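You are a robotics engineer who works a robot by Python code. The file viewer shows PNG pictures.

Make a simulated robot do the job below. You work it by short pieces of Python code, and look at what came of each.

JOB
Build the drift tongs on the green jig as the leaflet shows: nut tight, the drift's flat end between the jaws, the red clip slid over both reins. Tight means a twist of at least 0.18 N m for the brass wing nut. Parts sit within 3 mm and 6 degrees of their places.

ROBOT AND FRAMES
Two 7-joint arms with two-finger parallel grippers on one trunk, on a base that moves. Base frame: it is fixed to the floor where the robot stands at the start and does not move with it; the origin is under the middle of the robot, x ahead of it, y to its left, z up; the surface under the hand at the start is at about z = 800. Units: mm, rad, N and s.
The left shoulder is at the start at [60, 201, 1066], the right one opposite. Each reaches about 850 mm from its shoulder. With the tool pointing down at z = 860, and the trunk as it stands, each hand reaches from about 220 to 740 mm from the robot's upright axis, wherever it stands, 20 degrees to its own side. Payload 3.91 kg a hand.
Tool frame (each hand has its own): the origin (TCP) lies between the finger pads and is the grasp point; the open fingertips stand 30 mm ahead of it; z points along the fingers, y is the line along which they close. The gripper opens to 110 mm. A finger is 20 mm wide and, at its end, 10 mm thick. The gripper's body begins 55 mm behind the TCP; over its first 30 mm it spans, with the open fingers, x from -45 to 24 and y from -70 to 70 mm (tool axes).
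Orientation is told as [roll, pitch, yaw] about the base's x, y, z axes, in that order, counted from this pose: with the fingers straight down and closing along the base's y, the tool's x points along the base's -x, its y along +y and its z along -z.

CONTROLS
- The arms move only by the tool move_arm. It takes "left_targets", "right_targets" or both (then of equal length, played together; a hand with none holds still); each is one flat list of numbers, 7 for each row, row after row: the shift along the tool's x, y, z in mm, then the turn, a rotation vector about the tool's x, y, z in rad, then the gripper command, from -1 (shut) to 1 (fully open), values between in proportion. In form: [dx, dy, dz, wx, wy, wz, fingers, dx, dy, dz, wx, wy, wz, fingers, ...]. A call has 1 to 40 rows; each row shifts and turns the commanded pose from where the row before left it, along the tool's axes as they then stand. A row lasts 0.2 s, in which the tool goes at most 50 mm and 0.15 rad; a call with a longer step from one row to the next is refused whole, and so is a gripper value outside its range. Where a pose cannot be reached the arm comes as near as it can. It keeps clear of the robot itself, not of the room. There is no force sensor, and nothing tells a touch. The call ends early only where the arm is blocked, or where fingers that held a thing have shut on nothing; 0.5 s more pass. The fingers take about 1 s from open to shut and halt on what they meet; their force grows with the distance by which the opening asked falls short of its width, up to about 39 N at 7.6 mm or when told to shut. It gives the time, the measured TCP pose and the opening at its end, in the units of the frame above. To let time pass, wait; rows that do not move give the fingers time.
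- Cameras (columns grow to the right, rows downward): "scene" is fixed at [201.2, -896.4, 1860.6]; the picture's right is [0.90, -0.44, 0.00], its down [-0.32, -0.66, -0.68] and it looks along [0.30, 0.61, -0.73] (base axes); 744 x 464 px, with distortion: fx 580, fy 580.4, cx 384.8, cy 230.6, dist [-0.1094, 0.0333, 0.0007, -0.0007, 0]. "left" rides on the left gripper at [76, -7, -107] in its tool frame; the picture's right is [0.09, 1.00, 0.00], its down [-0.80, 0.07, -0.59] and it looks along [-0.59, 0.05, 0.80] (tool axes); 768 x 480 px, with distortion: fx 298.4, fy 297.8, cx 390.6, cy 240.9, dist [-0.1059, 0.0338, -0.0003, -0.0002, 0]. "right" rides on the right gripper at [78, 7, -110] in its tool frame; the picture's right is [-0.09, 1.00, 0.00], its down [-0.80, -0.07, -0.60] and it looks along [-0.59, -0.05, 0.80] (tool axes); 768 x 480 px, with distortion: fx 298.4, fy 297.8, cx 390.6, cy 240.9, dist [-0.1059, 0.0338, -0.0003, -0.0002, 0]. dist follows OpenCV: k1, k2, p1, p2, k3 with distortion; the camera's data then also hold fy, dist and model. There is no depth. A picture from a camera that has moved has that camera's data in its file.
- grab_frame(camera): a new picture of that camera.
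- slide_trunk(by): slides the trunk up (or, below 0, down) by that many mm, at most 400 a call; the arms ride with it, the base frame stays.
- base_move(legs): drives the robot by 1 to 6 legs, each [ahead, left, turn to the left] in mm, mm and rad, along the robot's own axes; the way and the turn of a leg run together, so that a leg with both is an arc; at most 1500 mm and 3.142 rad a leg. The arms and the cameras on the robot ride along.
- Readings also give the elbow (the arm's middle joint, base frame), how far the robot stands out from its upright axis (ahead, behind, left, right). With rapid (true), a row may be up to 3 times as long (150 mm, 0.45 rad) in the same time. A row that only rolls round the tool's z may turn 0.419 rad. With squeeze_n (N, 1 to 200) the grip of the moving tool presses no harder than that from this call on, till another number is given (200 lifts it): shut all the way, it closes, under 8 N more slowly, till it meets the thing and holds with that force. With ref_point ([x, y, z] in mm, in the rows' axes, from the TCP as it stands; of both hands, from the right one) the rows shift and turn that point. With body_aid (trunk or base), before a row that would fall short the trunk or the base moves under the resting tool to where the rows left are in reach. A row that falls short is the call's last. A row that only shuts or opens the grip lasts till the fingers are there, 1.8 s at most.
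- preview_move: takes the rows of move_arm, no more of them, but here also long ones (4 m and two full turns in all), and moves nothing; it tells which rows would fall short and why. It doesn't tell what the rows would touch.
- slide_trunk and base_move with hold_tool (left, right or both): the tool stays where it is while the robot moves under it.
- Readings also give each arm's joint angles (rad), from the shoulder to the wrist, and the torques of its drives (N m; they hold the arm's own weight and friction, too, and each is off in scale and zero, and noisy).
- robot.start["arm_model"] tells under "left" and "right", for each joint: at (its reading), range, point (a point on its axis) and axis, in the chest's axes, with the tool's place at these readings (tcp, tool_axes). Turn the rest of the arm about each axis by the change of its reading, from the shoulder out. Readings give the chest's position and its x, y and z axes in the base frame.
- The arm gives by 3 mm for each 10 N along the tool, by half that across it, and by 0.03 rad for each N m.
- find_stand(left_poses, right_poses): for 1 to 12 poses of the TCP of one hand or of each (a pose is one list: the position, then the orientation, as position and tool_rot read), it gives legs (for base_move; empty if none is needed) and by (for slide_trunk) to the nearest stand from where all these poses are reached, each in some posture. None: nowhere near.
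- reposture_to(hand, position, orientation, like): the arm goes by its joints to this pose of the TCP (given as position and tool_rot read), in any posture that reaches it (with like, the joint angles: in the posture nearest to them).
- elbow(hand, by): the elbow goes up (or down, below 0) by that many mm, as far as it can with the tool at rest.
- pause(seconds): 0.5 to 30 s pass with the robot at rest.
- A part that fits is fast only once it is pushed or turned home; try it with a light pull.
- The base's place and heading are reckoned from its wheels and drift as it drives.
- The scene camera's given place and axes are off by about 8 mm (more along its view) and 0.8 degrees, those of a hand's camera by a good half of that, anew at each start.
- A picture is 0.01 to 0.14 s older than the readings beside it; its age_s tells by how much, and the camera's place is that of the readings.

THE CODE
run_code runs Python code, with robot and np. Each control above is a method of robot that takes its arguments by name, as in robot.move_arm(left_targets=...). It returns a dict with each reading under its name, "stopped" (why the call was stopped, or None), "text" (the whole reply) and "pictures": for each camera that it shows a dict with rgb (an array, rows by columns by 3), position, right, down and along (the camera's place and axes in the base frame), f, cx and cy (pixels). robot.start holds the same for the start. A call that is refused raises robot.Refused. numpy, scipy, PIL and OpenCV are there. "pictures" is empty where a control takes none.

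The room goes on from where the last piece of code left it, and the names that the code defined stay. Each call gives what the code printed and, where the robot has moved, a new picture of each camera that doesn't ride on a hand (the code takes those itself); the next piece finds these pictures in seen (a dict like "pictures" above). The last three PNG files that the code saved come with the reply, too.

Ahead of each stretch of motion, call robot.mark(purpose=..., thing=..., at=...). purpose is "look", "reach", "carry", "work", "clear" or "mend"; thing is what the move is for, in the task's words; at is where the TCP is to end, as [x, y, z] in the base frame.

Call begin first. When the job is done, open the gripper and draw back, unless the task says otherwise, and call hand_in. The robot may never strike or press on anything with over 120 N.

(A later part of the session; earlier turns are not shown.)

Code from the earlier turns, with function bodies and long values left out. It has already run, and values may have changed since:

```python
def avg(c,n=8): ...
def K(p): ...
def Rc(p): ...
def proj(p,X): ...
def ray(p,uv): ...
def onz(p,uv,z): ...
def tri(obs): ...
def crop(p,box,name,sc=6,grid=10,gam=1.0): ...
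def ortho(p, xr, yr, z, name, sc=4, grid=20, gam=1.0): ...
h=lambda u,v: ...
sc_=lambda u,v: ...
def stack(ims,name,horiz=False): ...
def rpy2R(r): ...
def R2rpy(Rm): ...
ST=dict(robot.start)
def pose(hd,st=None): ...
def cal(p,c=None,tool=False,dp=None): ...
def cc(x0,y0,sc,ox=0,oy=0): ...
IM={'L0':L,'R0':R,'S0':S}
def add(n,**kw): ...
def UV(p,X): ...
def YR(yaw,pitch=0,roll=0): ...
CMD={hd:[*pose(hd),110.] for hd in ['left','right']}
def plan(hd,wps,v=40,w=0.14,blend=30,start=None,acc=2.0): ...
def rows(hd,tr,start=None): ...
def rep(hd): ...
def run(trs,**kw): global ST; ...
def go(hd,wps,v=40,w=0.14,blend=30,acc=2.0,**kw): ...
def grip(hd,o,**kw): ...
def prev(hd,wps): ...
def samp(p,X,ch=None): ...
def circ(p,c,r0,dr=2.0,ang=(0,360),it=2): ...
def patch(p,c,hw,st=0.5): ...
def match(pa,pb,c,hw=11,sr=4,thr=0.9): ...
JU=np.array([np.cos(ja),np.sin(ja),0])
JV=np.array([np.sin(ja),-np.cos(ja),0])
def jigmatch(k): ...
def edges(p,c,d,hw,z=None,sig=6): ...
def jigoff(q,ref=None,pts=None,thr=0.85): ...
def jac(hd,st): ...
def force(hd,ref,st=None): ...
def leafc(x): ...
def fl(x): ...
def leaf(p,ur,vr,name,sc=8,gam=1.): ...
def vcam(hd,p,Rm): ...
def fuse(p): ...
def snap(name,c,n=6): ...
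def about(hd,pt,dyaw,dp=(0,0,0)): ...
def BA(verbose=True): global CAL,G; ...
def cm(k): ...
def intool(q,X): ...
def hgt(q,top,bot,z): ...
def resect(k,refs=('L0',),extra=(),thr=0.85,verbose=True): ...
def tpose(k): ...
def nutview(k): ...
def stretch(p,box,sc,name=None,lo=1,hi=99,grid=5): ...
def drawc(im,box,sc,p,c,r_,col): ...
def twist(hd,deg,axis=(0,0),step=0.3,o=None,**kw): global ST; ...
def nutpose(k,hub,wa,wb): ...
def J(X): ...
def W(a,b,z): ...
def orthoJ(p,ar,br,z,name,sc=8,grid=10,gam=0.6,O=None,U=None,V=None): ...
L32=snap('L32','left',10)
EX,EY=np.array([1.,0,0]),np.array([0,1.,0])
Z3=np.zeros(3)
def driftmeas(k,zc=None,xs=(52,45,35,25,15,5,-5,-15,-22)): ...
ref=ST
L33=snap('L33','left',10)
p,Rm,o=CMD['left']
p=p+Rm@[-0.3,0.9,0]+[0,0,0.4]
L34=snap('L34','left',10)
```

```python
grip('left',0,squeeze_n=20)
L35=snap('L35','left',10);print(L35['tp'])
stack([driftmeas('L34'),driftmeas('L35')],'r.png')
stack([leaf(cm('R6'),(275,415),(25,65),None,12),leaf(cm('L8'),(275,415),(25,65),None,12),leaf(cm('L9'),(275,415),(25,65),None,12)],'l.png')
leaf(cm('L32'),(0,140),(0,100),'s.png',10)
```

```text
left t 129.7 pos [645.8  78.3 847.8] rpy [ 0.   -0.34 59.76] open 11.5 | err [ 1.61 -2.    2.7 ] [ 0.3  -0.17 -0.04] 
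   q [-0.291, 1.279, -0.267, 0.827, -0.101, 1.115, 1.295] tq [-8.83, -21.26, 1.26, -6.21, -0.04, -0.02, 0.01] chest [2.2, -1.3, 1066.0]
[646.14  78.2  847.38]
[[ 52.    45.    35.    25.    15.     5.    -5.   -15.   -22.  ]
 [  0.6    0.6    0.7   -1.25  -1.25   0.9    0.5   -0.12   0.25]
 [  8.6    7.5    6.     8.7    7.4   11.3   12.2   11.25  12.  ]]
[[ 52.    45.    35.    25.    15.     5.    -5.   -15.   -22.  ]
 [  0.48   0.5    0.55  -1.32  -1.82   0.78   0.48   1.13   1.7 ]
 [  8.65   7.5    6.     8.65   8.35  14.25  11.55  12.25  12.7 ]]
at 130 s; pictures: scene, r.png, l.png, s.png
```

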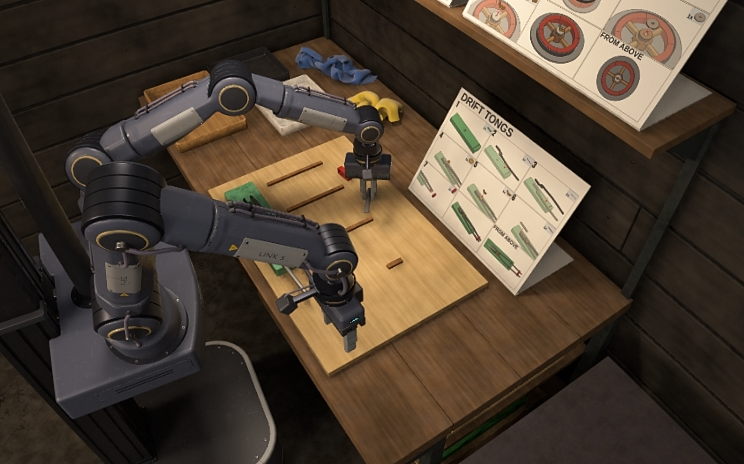

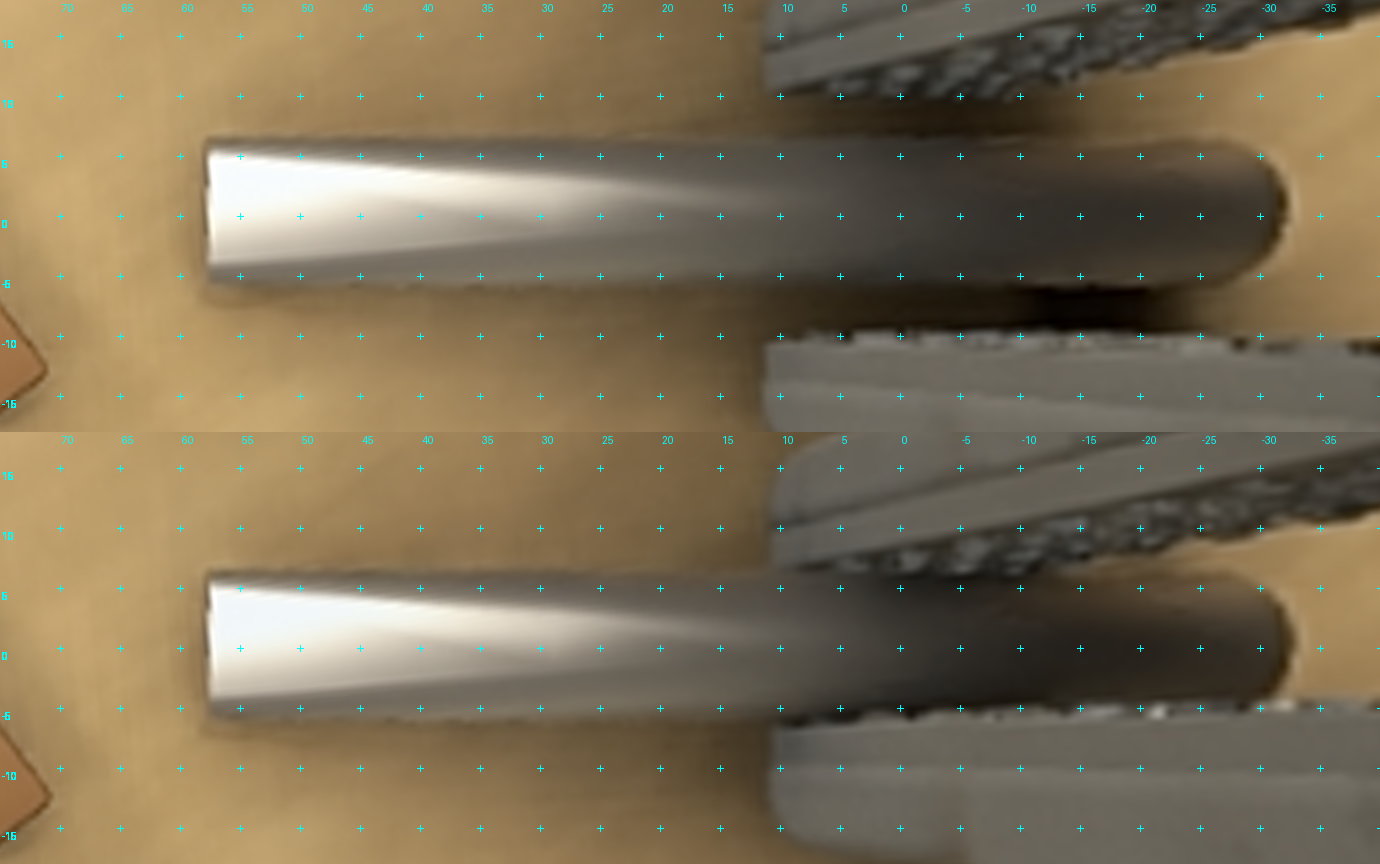

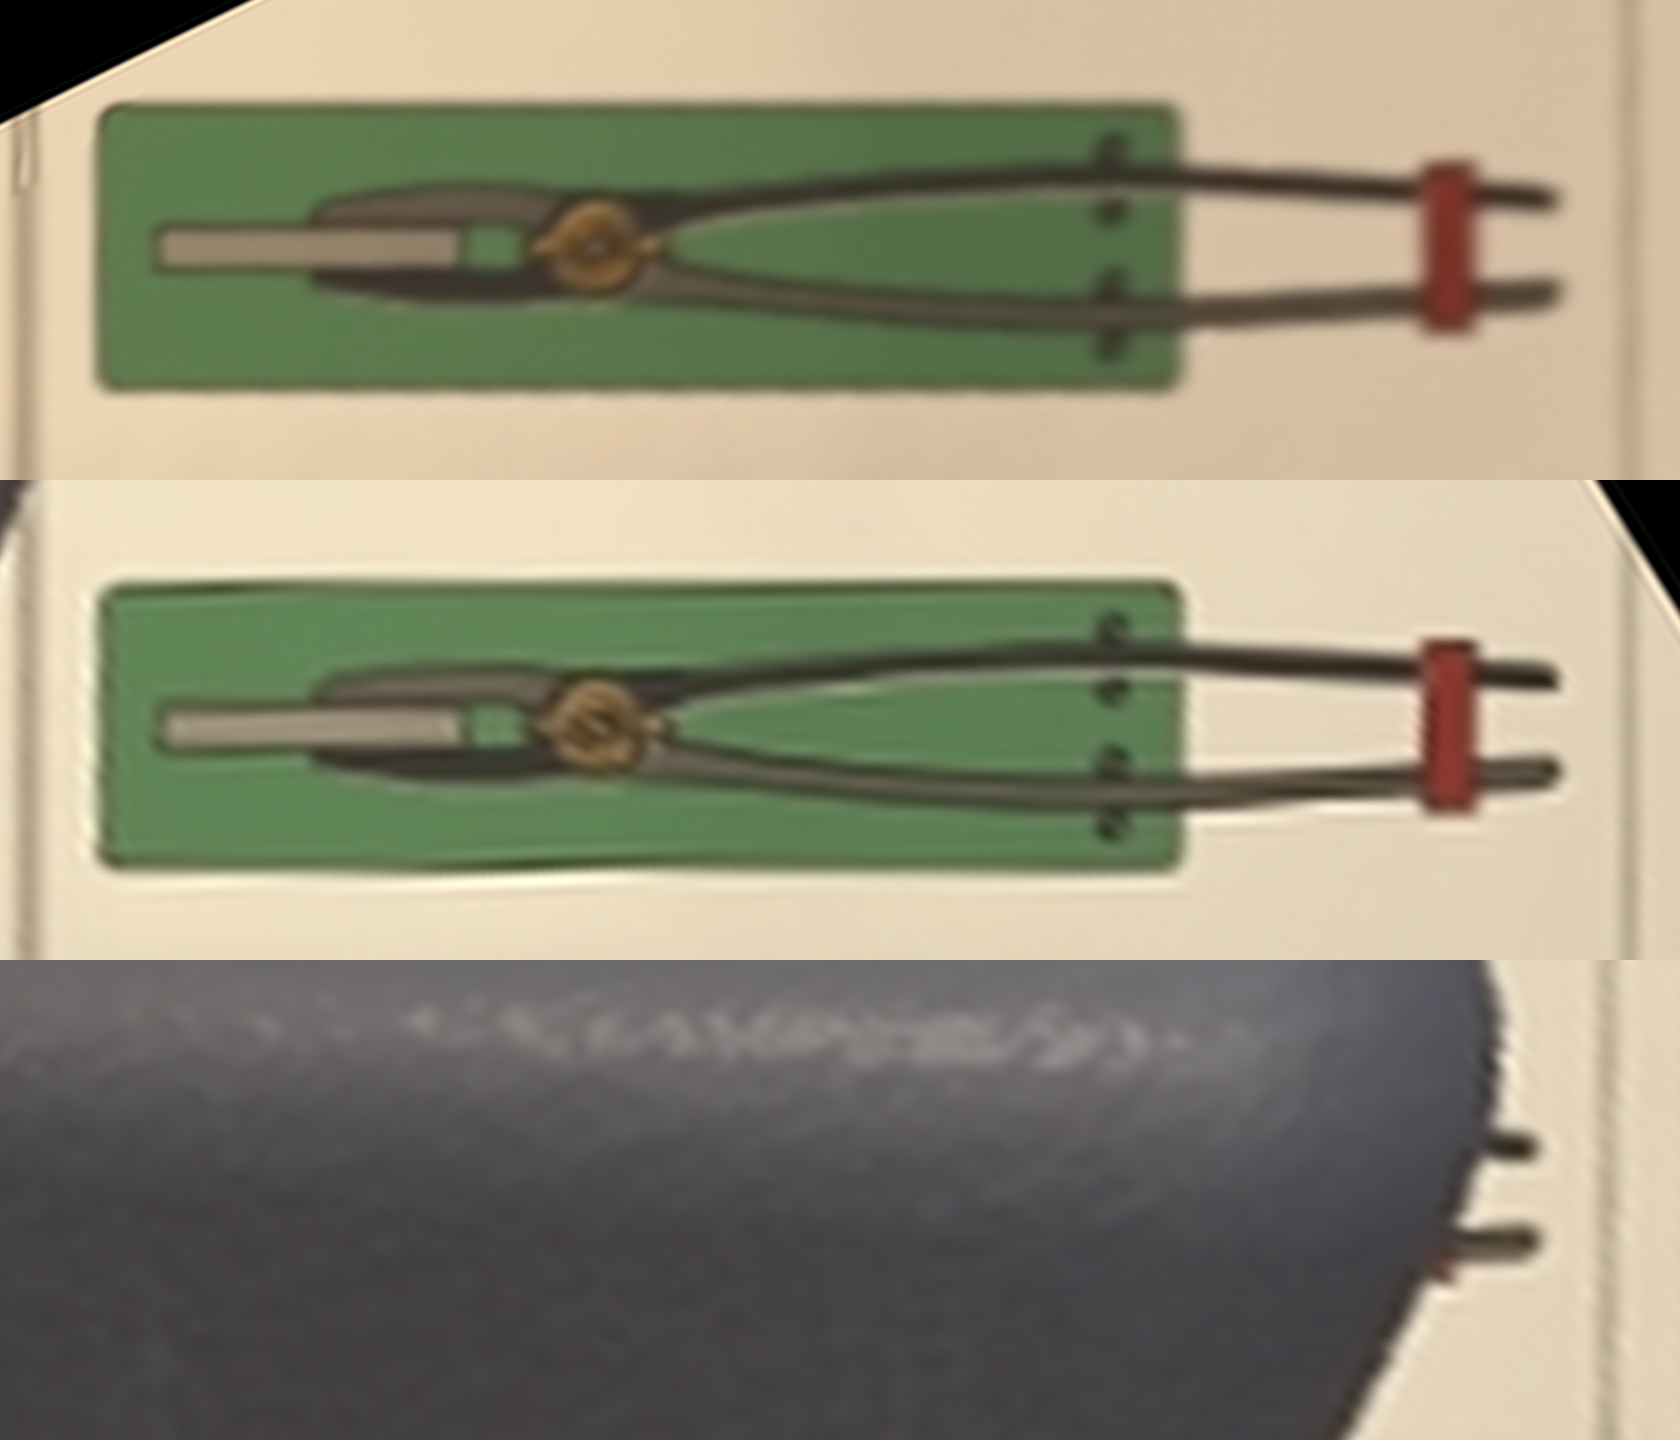

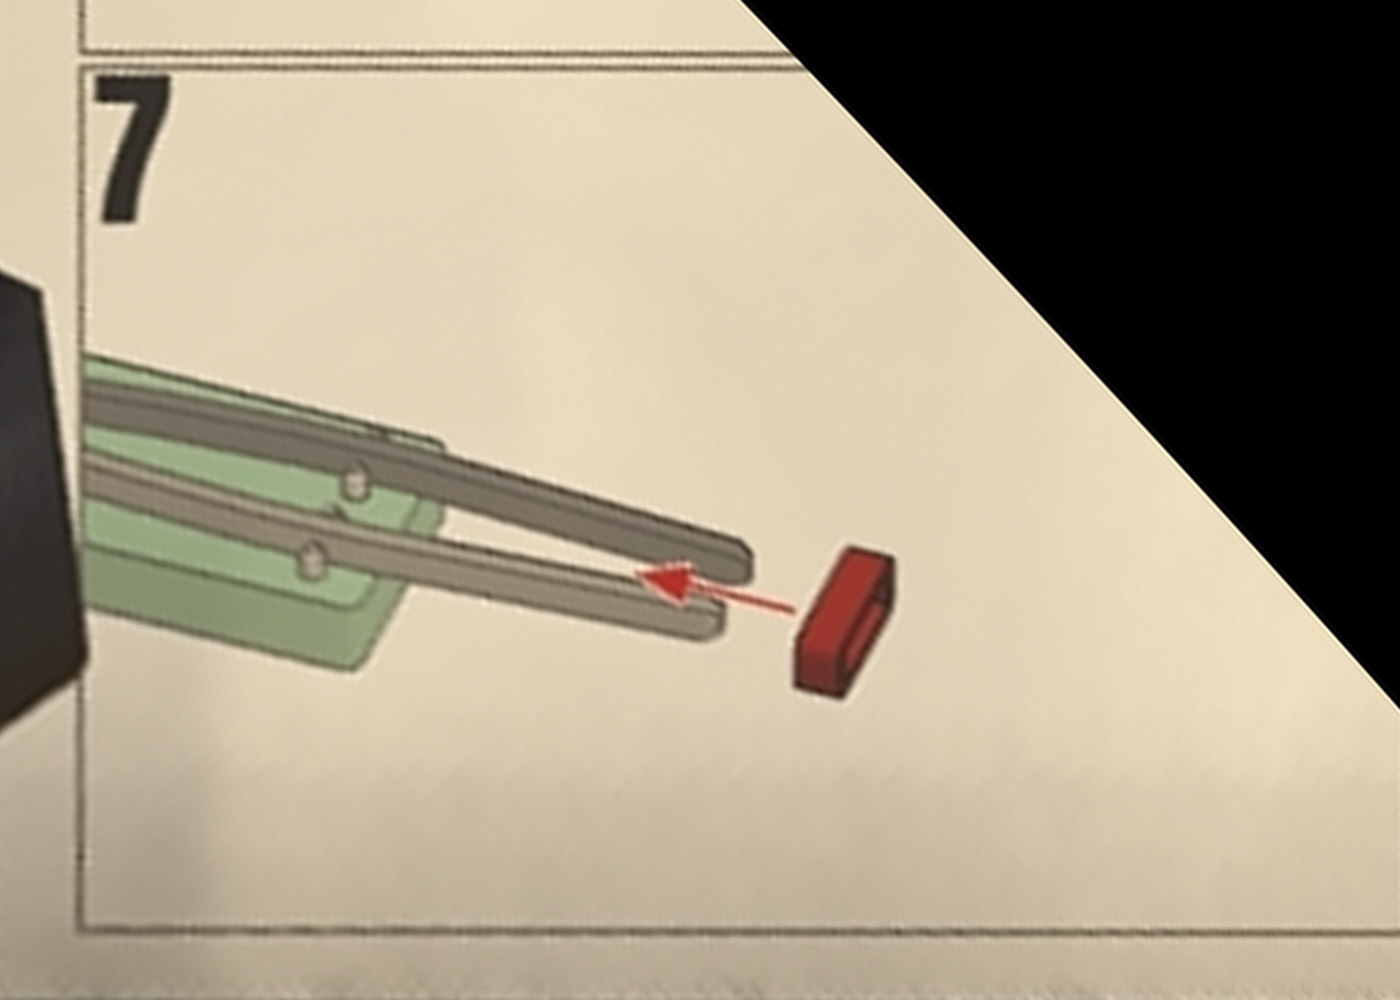

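```python
t=W(95.2,1.2,871.5)+[0,0.6,0];print(t)
robot.mark(purpose='carry',thing='drift',at=t.tolist())
p=CMD['left'][0]
go('left',[([p[0],p[1],905],None,None),([t[0],t[1],915],YR(97.5),None),([t[0],t[1],887],None,None)],v=34,blend=18)
L36=snap('L36','left',10);L36=resect('L36',refs=('L0','L31','R17'),thr=0.8);print(tpose('L36')[0])
crop(L36,(200,0,600,300),'l.png',4,20,0.6)
z=tpose('L36')[0][2]-27.4
stack([orthoJ(L36,(0,150),(-25,25),z,None,10,5),orthoJ(L36,(0,150),(-25,25),851,None,10,5)],'r.png')
```

```text
[354.97 196.84 871.5 ]
left t 133.0 pos [356.  195.2 887.5] rpy [ 0.11 -0.06 97.29] open 11.5 | err [ 1.03 -1.64  0.5 ] [ 0.04  0.12 -0.21] 
   q [-0.536, 0.541, -0.578, 2.197, -0.14, 0.492, 1.845] tq [-4.44, -9.43, 1.61, -3.39, -0.01, -0.13, -0.09] chest [1.1, -1.7, 1065.8]
L36 5 dp [ 0.2  -0.68 -0.66] [-0.   -0.01 -0.  ] rms px 0.43
[356.4  194.02 887.34]
at 133 s; pictures: scene, l.png, r.png
```

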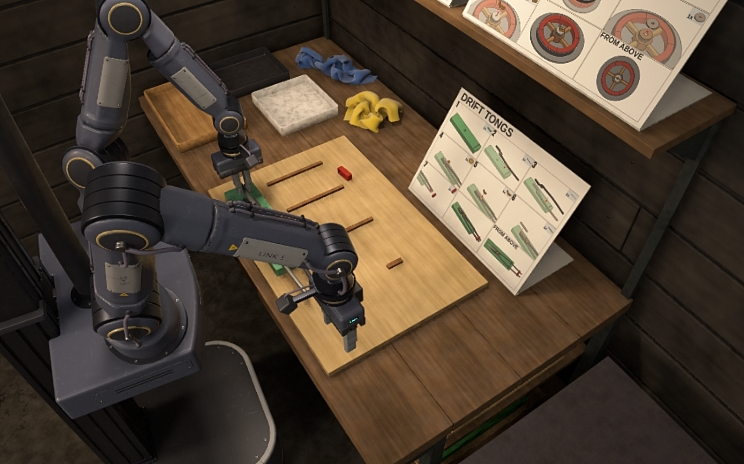

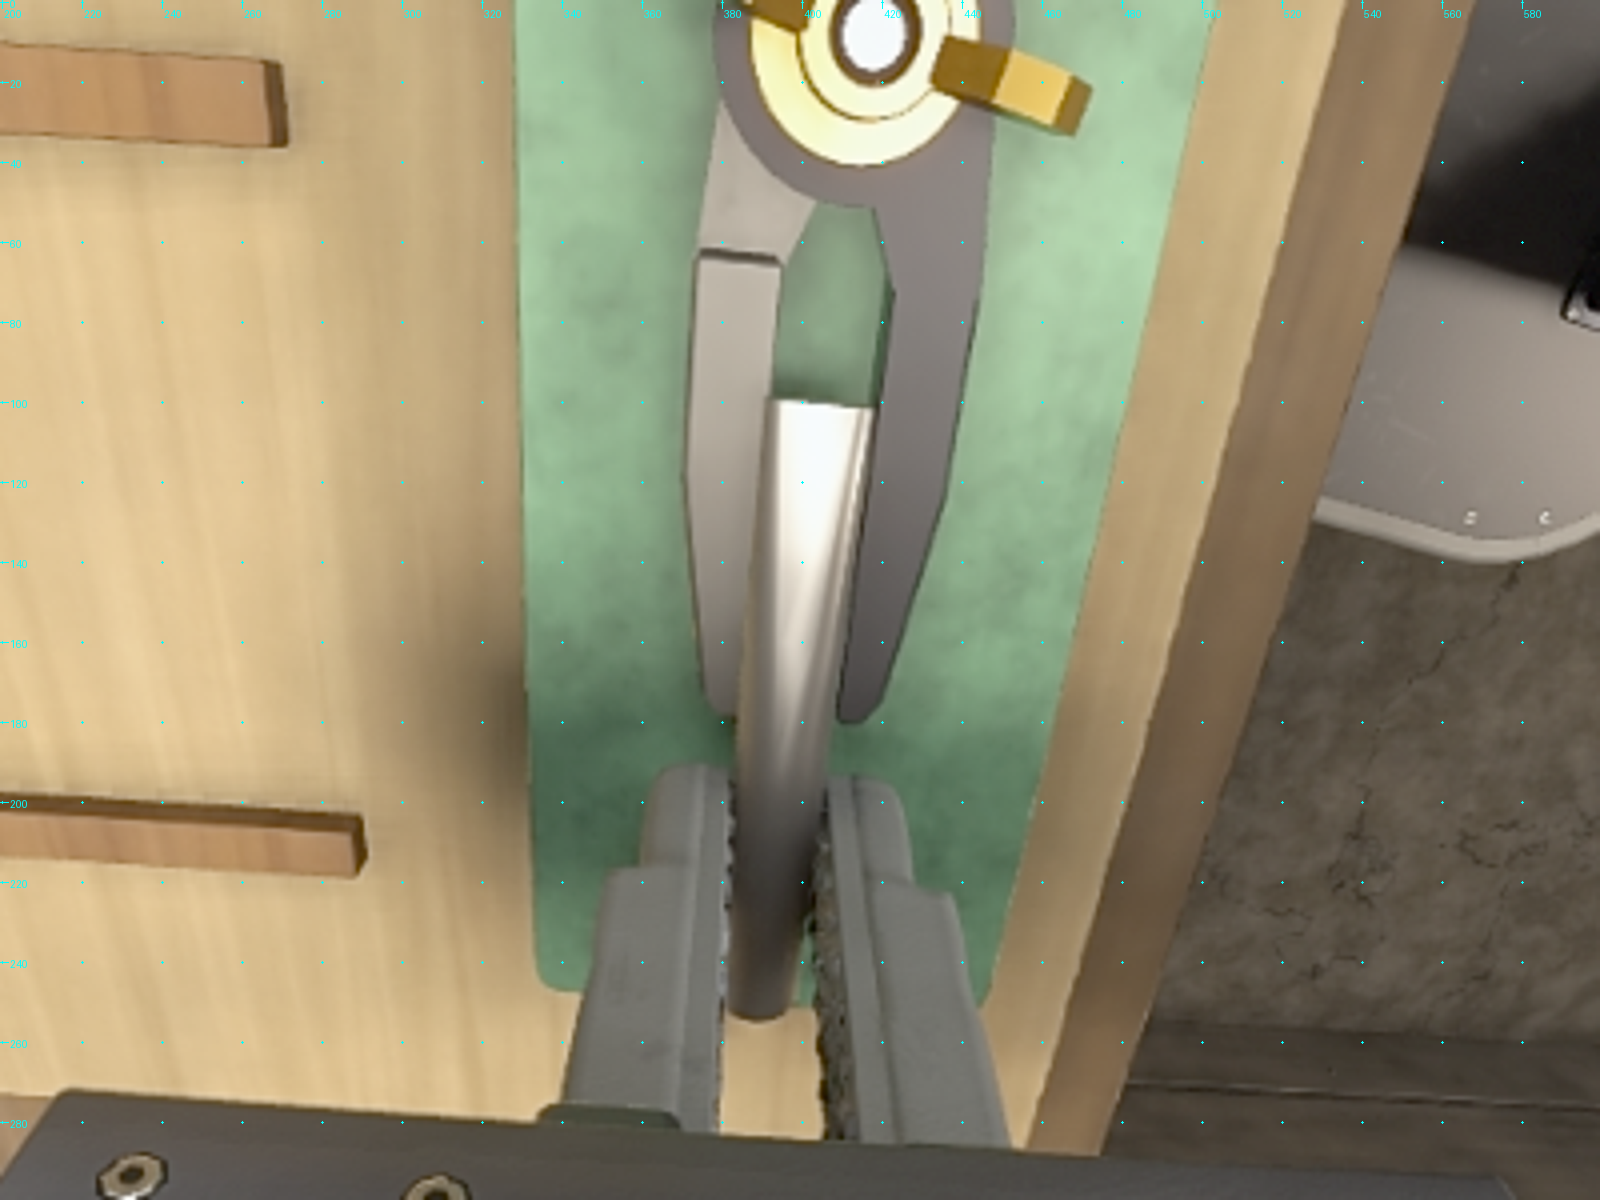

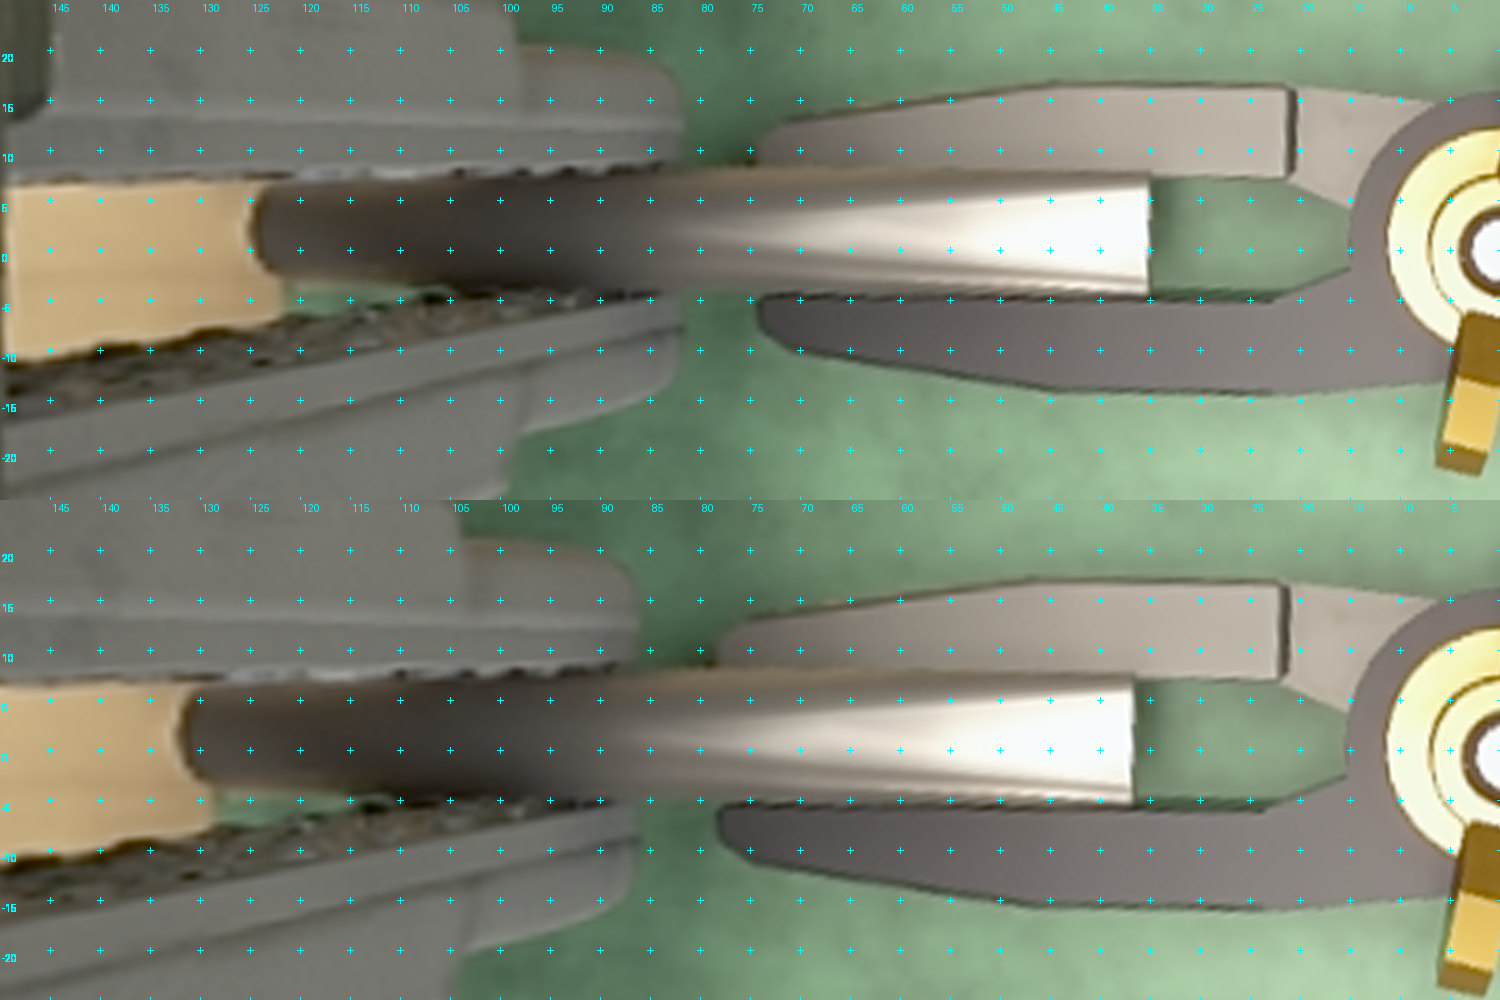

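```python
p=CMD['left'][0]+1.9*JU-1.3*JV;ref=ST
go('left',[(p+[0,0,-2],None,None),(p+[0,0,-6.5],None,None)],v=4,blend=1);force('left',ref)
L37=snap('L37','left',10);L37=resect('L37',refs=('L36',),thr=0.8);print(tpose('L37')[0])
z=tpose('L37')[0][2]-27.4
stack([orthoJ(L37,(0,150),(-25,25),z,None,10,5),orthoJ(L37,(0,150),(-25,25),851,None,10,5)],'r.png')
```

```text
left t 134.1 pos [353.3 196.7 881.8] rpy [ 0.11 -0.06 97.29] open 11.5 | err [-0.12 -1.85  1.3 ] [ 0.04  0.12 -0.21] 
   q [-0.52, 0.557, -0.572, 2.206, -0.134, 0.463, 1.838] tq [-5.25, -9.58, 0.96, -3.02, -0.05, -0.14, -0.03] chest [1.2, -1.7, 1065.8]
   F on hand ~ [ 0.27 -0.15 -0.64] dtq [-0.81 -0.15 -0.65  0.37 -0.04 -0.01  0.06]
L37 12 dp [ 1.63 -0.75 -0.68] [ 0.01 -0.02 -0.09] rms px 0.31
[354.53 195.14 881.02]
at 134 s; pictures: scene, r.png
```

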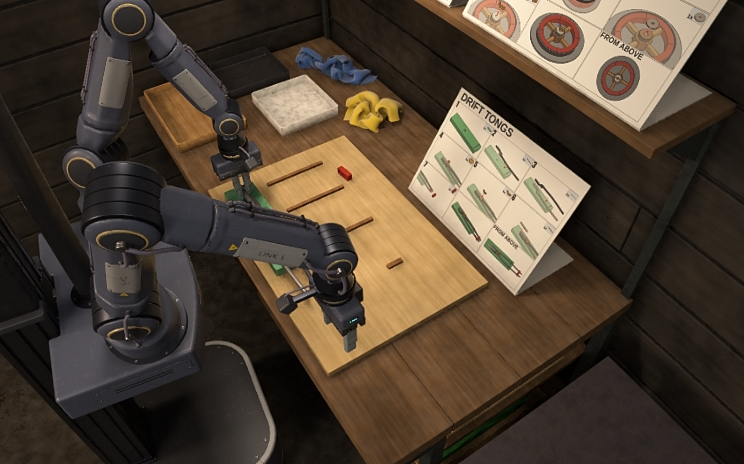

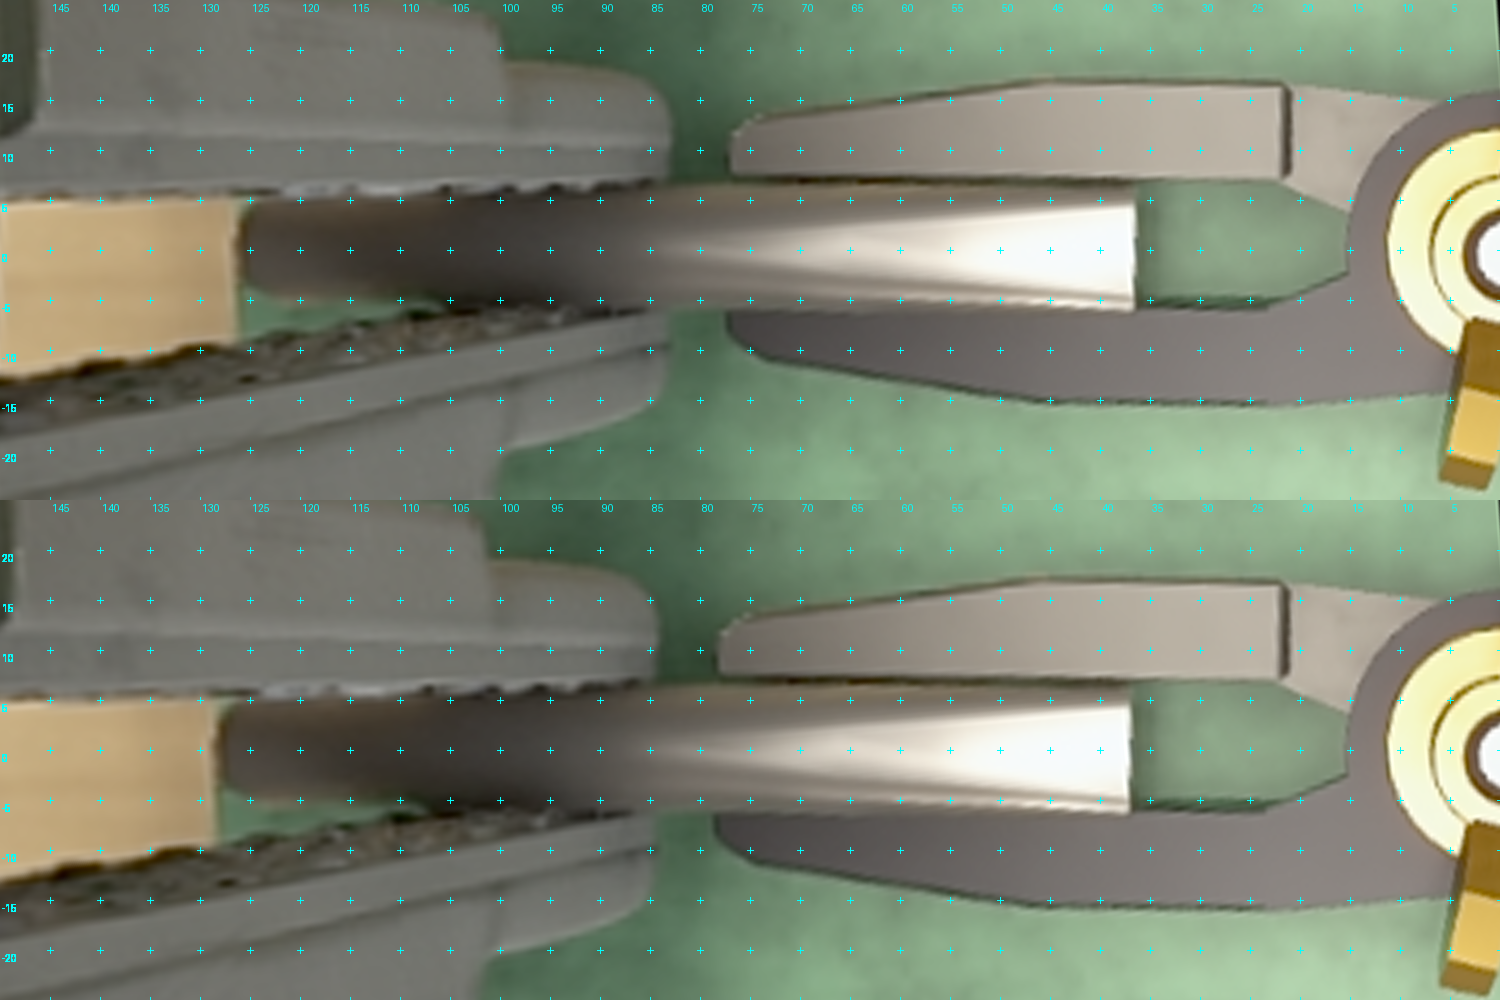

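```python
p=CMD['left'][0]+0.3*JU+0.5*JV
go('left',[(p+[0,0,-1],None,None),(np.r_[p[:2],869.3],None,None)],v=4,blend=1);force('left',ref)
L38=snap('L38','left',10);L38=resect('L38',refs=('L36',),thr=0.8);print(tpose('L38')[0])
stack([orthoJ(L38,(0,150),(-25,25),844.3,None,10,5),orthoJ(L38,(0,150),(-25,25),851,None,10,5)],'r.png')
stack([crop(IM[k],(360,85,440,265),None,6,10,0.8) for k in ['L35','L37','L38']],'l.png',True)
```

```text
left t 135.3 pos [355.5 197.5 870.9] rpy [ 0.11 -0.06 97.17] open 11.5 | err [ 1.62 -1.41  1.6 ] [ 0.04  0.12 -0.33] 
   q [-0.492, 0.59, -0.559, 2.204, -0.126, 0.429, 1.824] tq [-5.01, -7.93, 0.64, -2.33, -0.13, -0.25, 0.05] chest [1.0, -1.8, 1065.9]
   F on hand ~ [-0.22 -0.39  5.87] dtq [-0.57  1.5  -0.97  1.06 -0.12 -0.12  0.14]
L38 11 dp [-0.07 -0.66 -0.54] [ 0.    0.01 -0.05] rms px 0.4
[355.21 196.1  870.96]
at 135 s; pictures: scene, r.png, l.png
```

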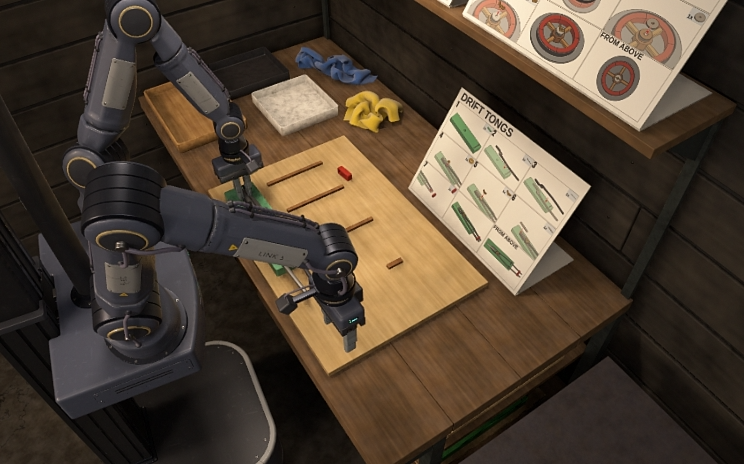

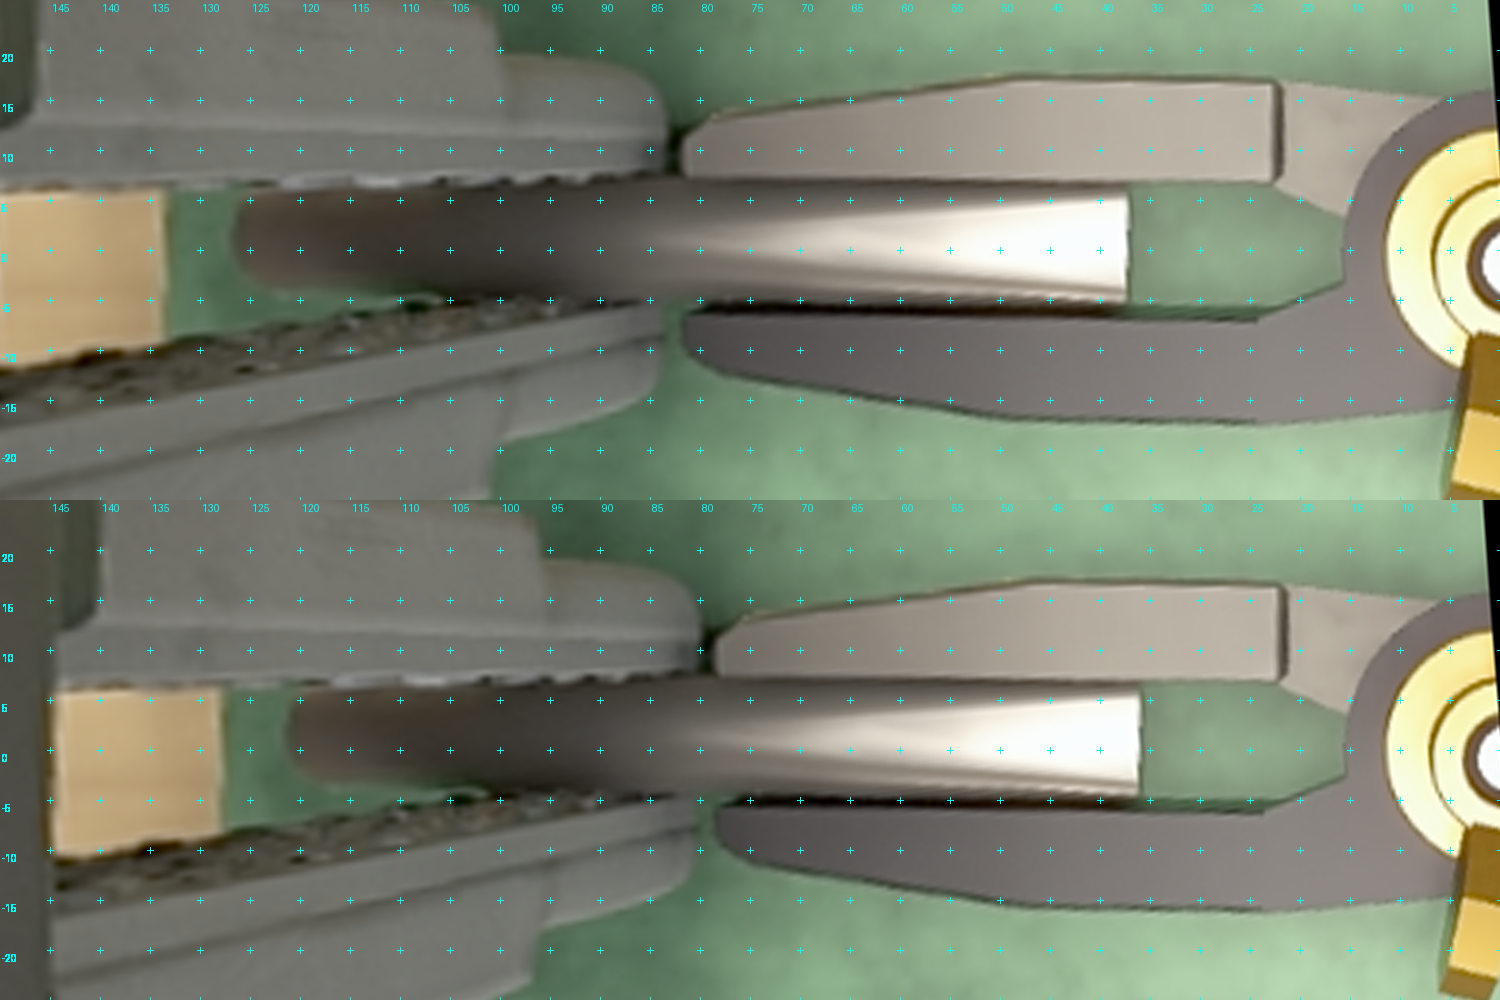

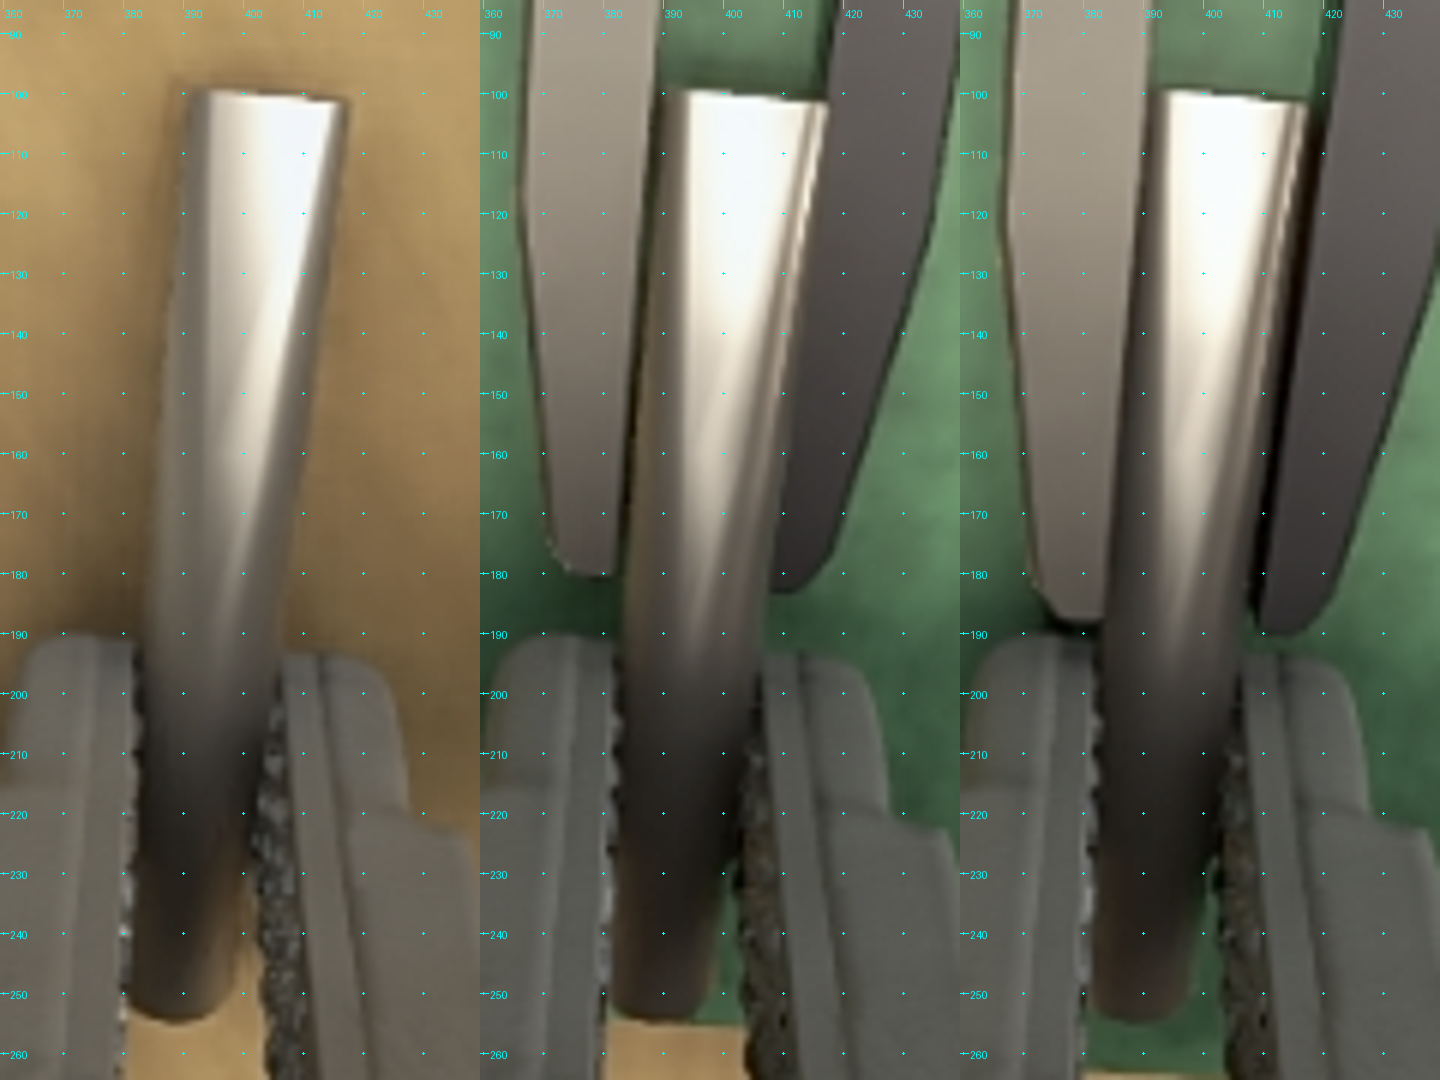

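```python
robot.mark(purpose='clear',thing='drift',at=[355,197,920])
p,Rm,_=CMD['left']
run({'left':[(p+[0,0,1],Rm,0),(p+[0,0,1],Rm,26)]})
L39=snap('L39','left',10);L39=resect('L39',refs=('L36',),thr=0.8)
stack([orthoJ(cm(k),(0,150),(-25,25),844.3,None,10,5) for k in ['L38','L39']],'r.png')
stack([crop(IM['L8'],(620,180,735,240),None,10,10,0.7),crop(IM['L7'],(395,170,460,215),None,12,10,0.7)],'l.png')
stack([ortho(cm(k),(595,660),(145,220),833,None,8,10,0.7) for k in ['L0','L1','L8']],'s.png',True)
```

```text
left t 136.2 pos [356.3 197.7 870.8] rpy [ 0.17 -0.06 97.17] open 25.8 | err [ 2.42 -1.21  0.5 ] [ 0.03  0.18 -0.33] 
   q [-0.492, 0.592, -0.559, 2.204, -0.126, 0.428, 1.824] tq [-5.32, -9.2, 1.14, -2.64, -0.02, -0.12, -0.01] chest [1.2, -1.7, 1065.7]
L39 10 dp [ 0.06 -1.07 -0.31] [-0.01  0.   -0.13] rms px 0.46
at 136 s; pictures: scene, r.png, l.png, s.png
```

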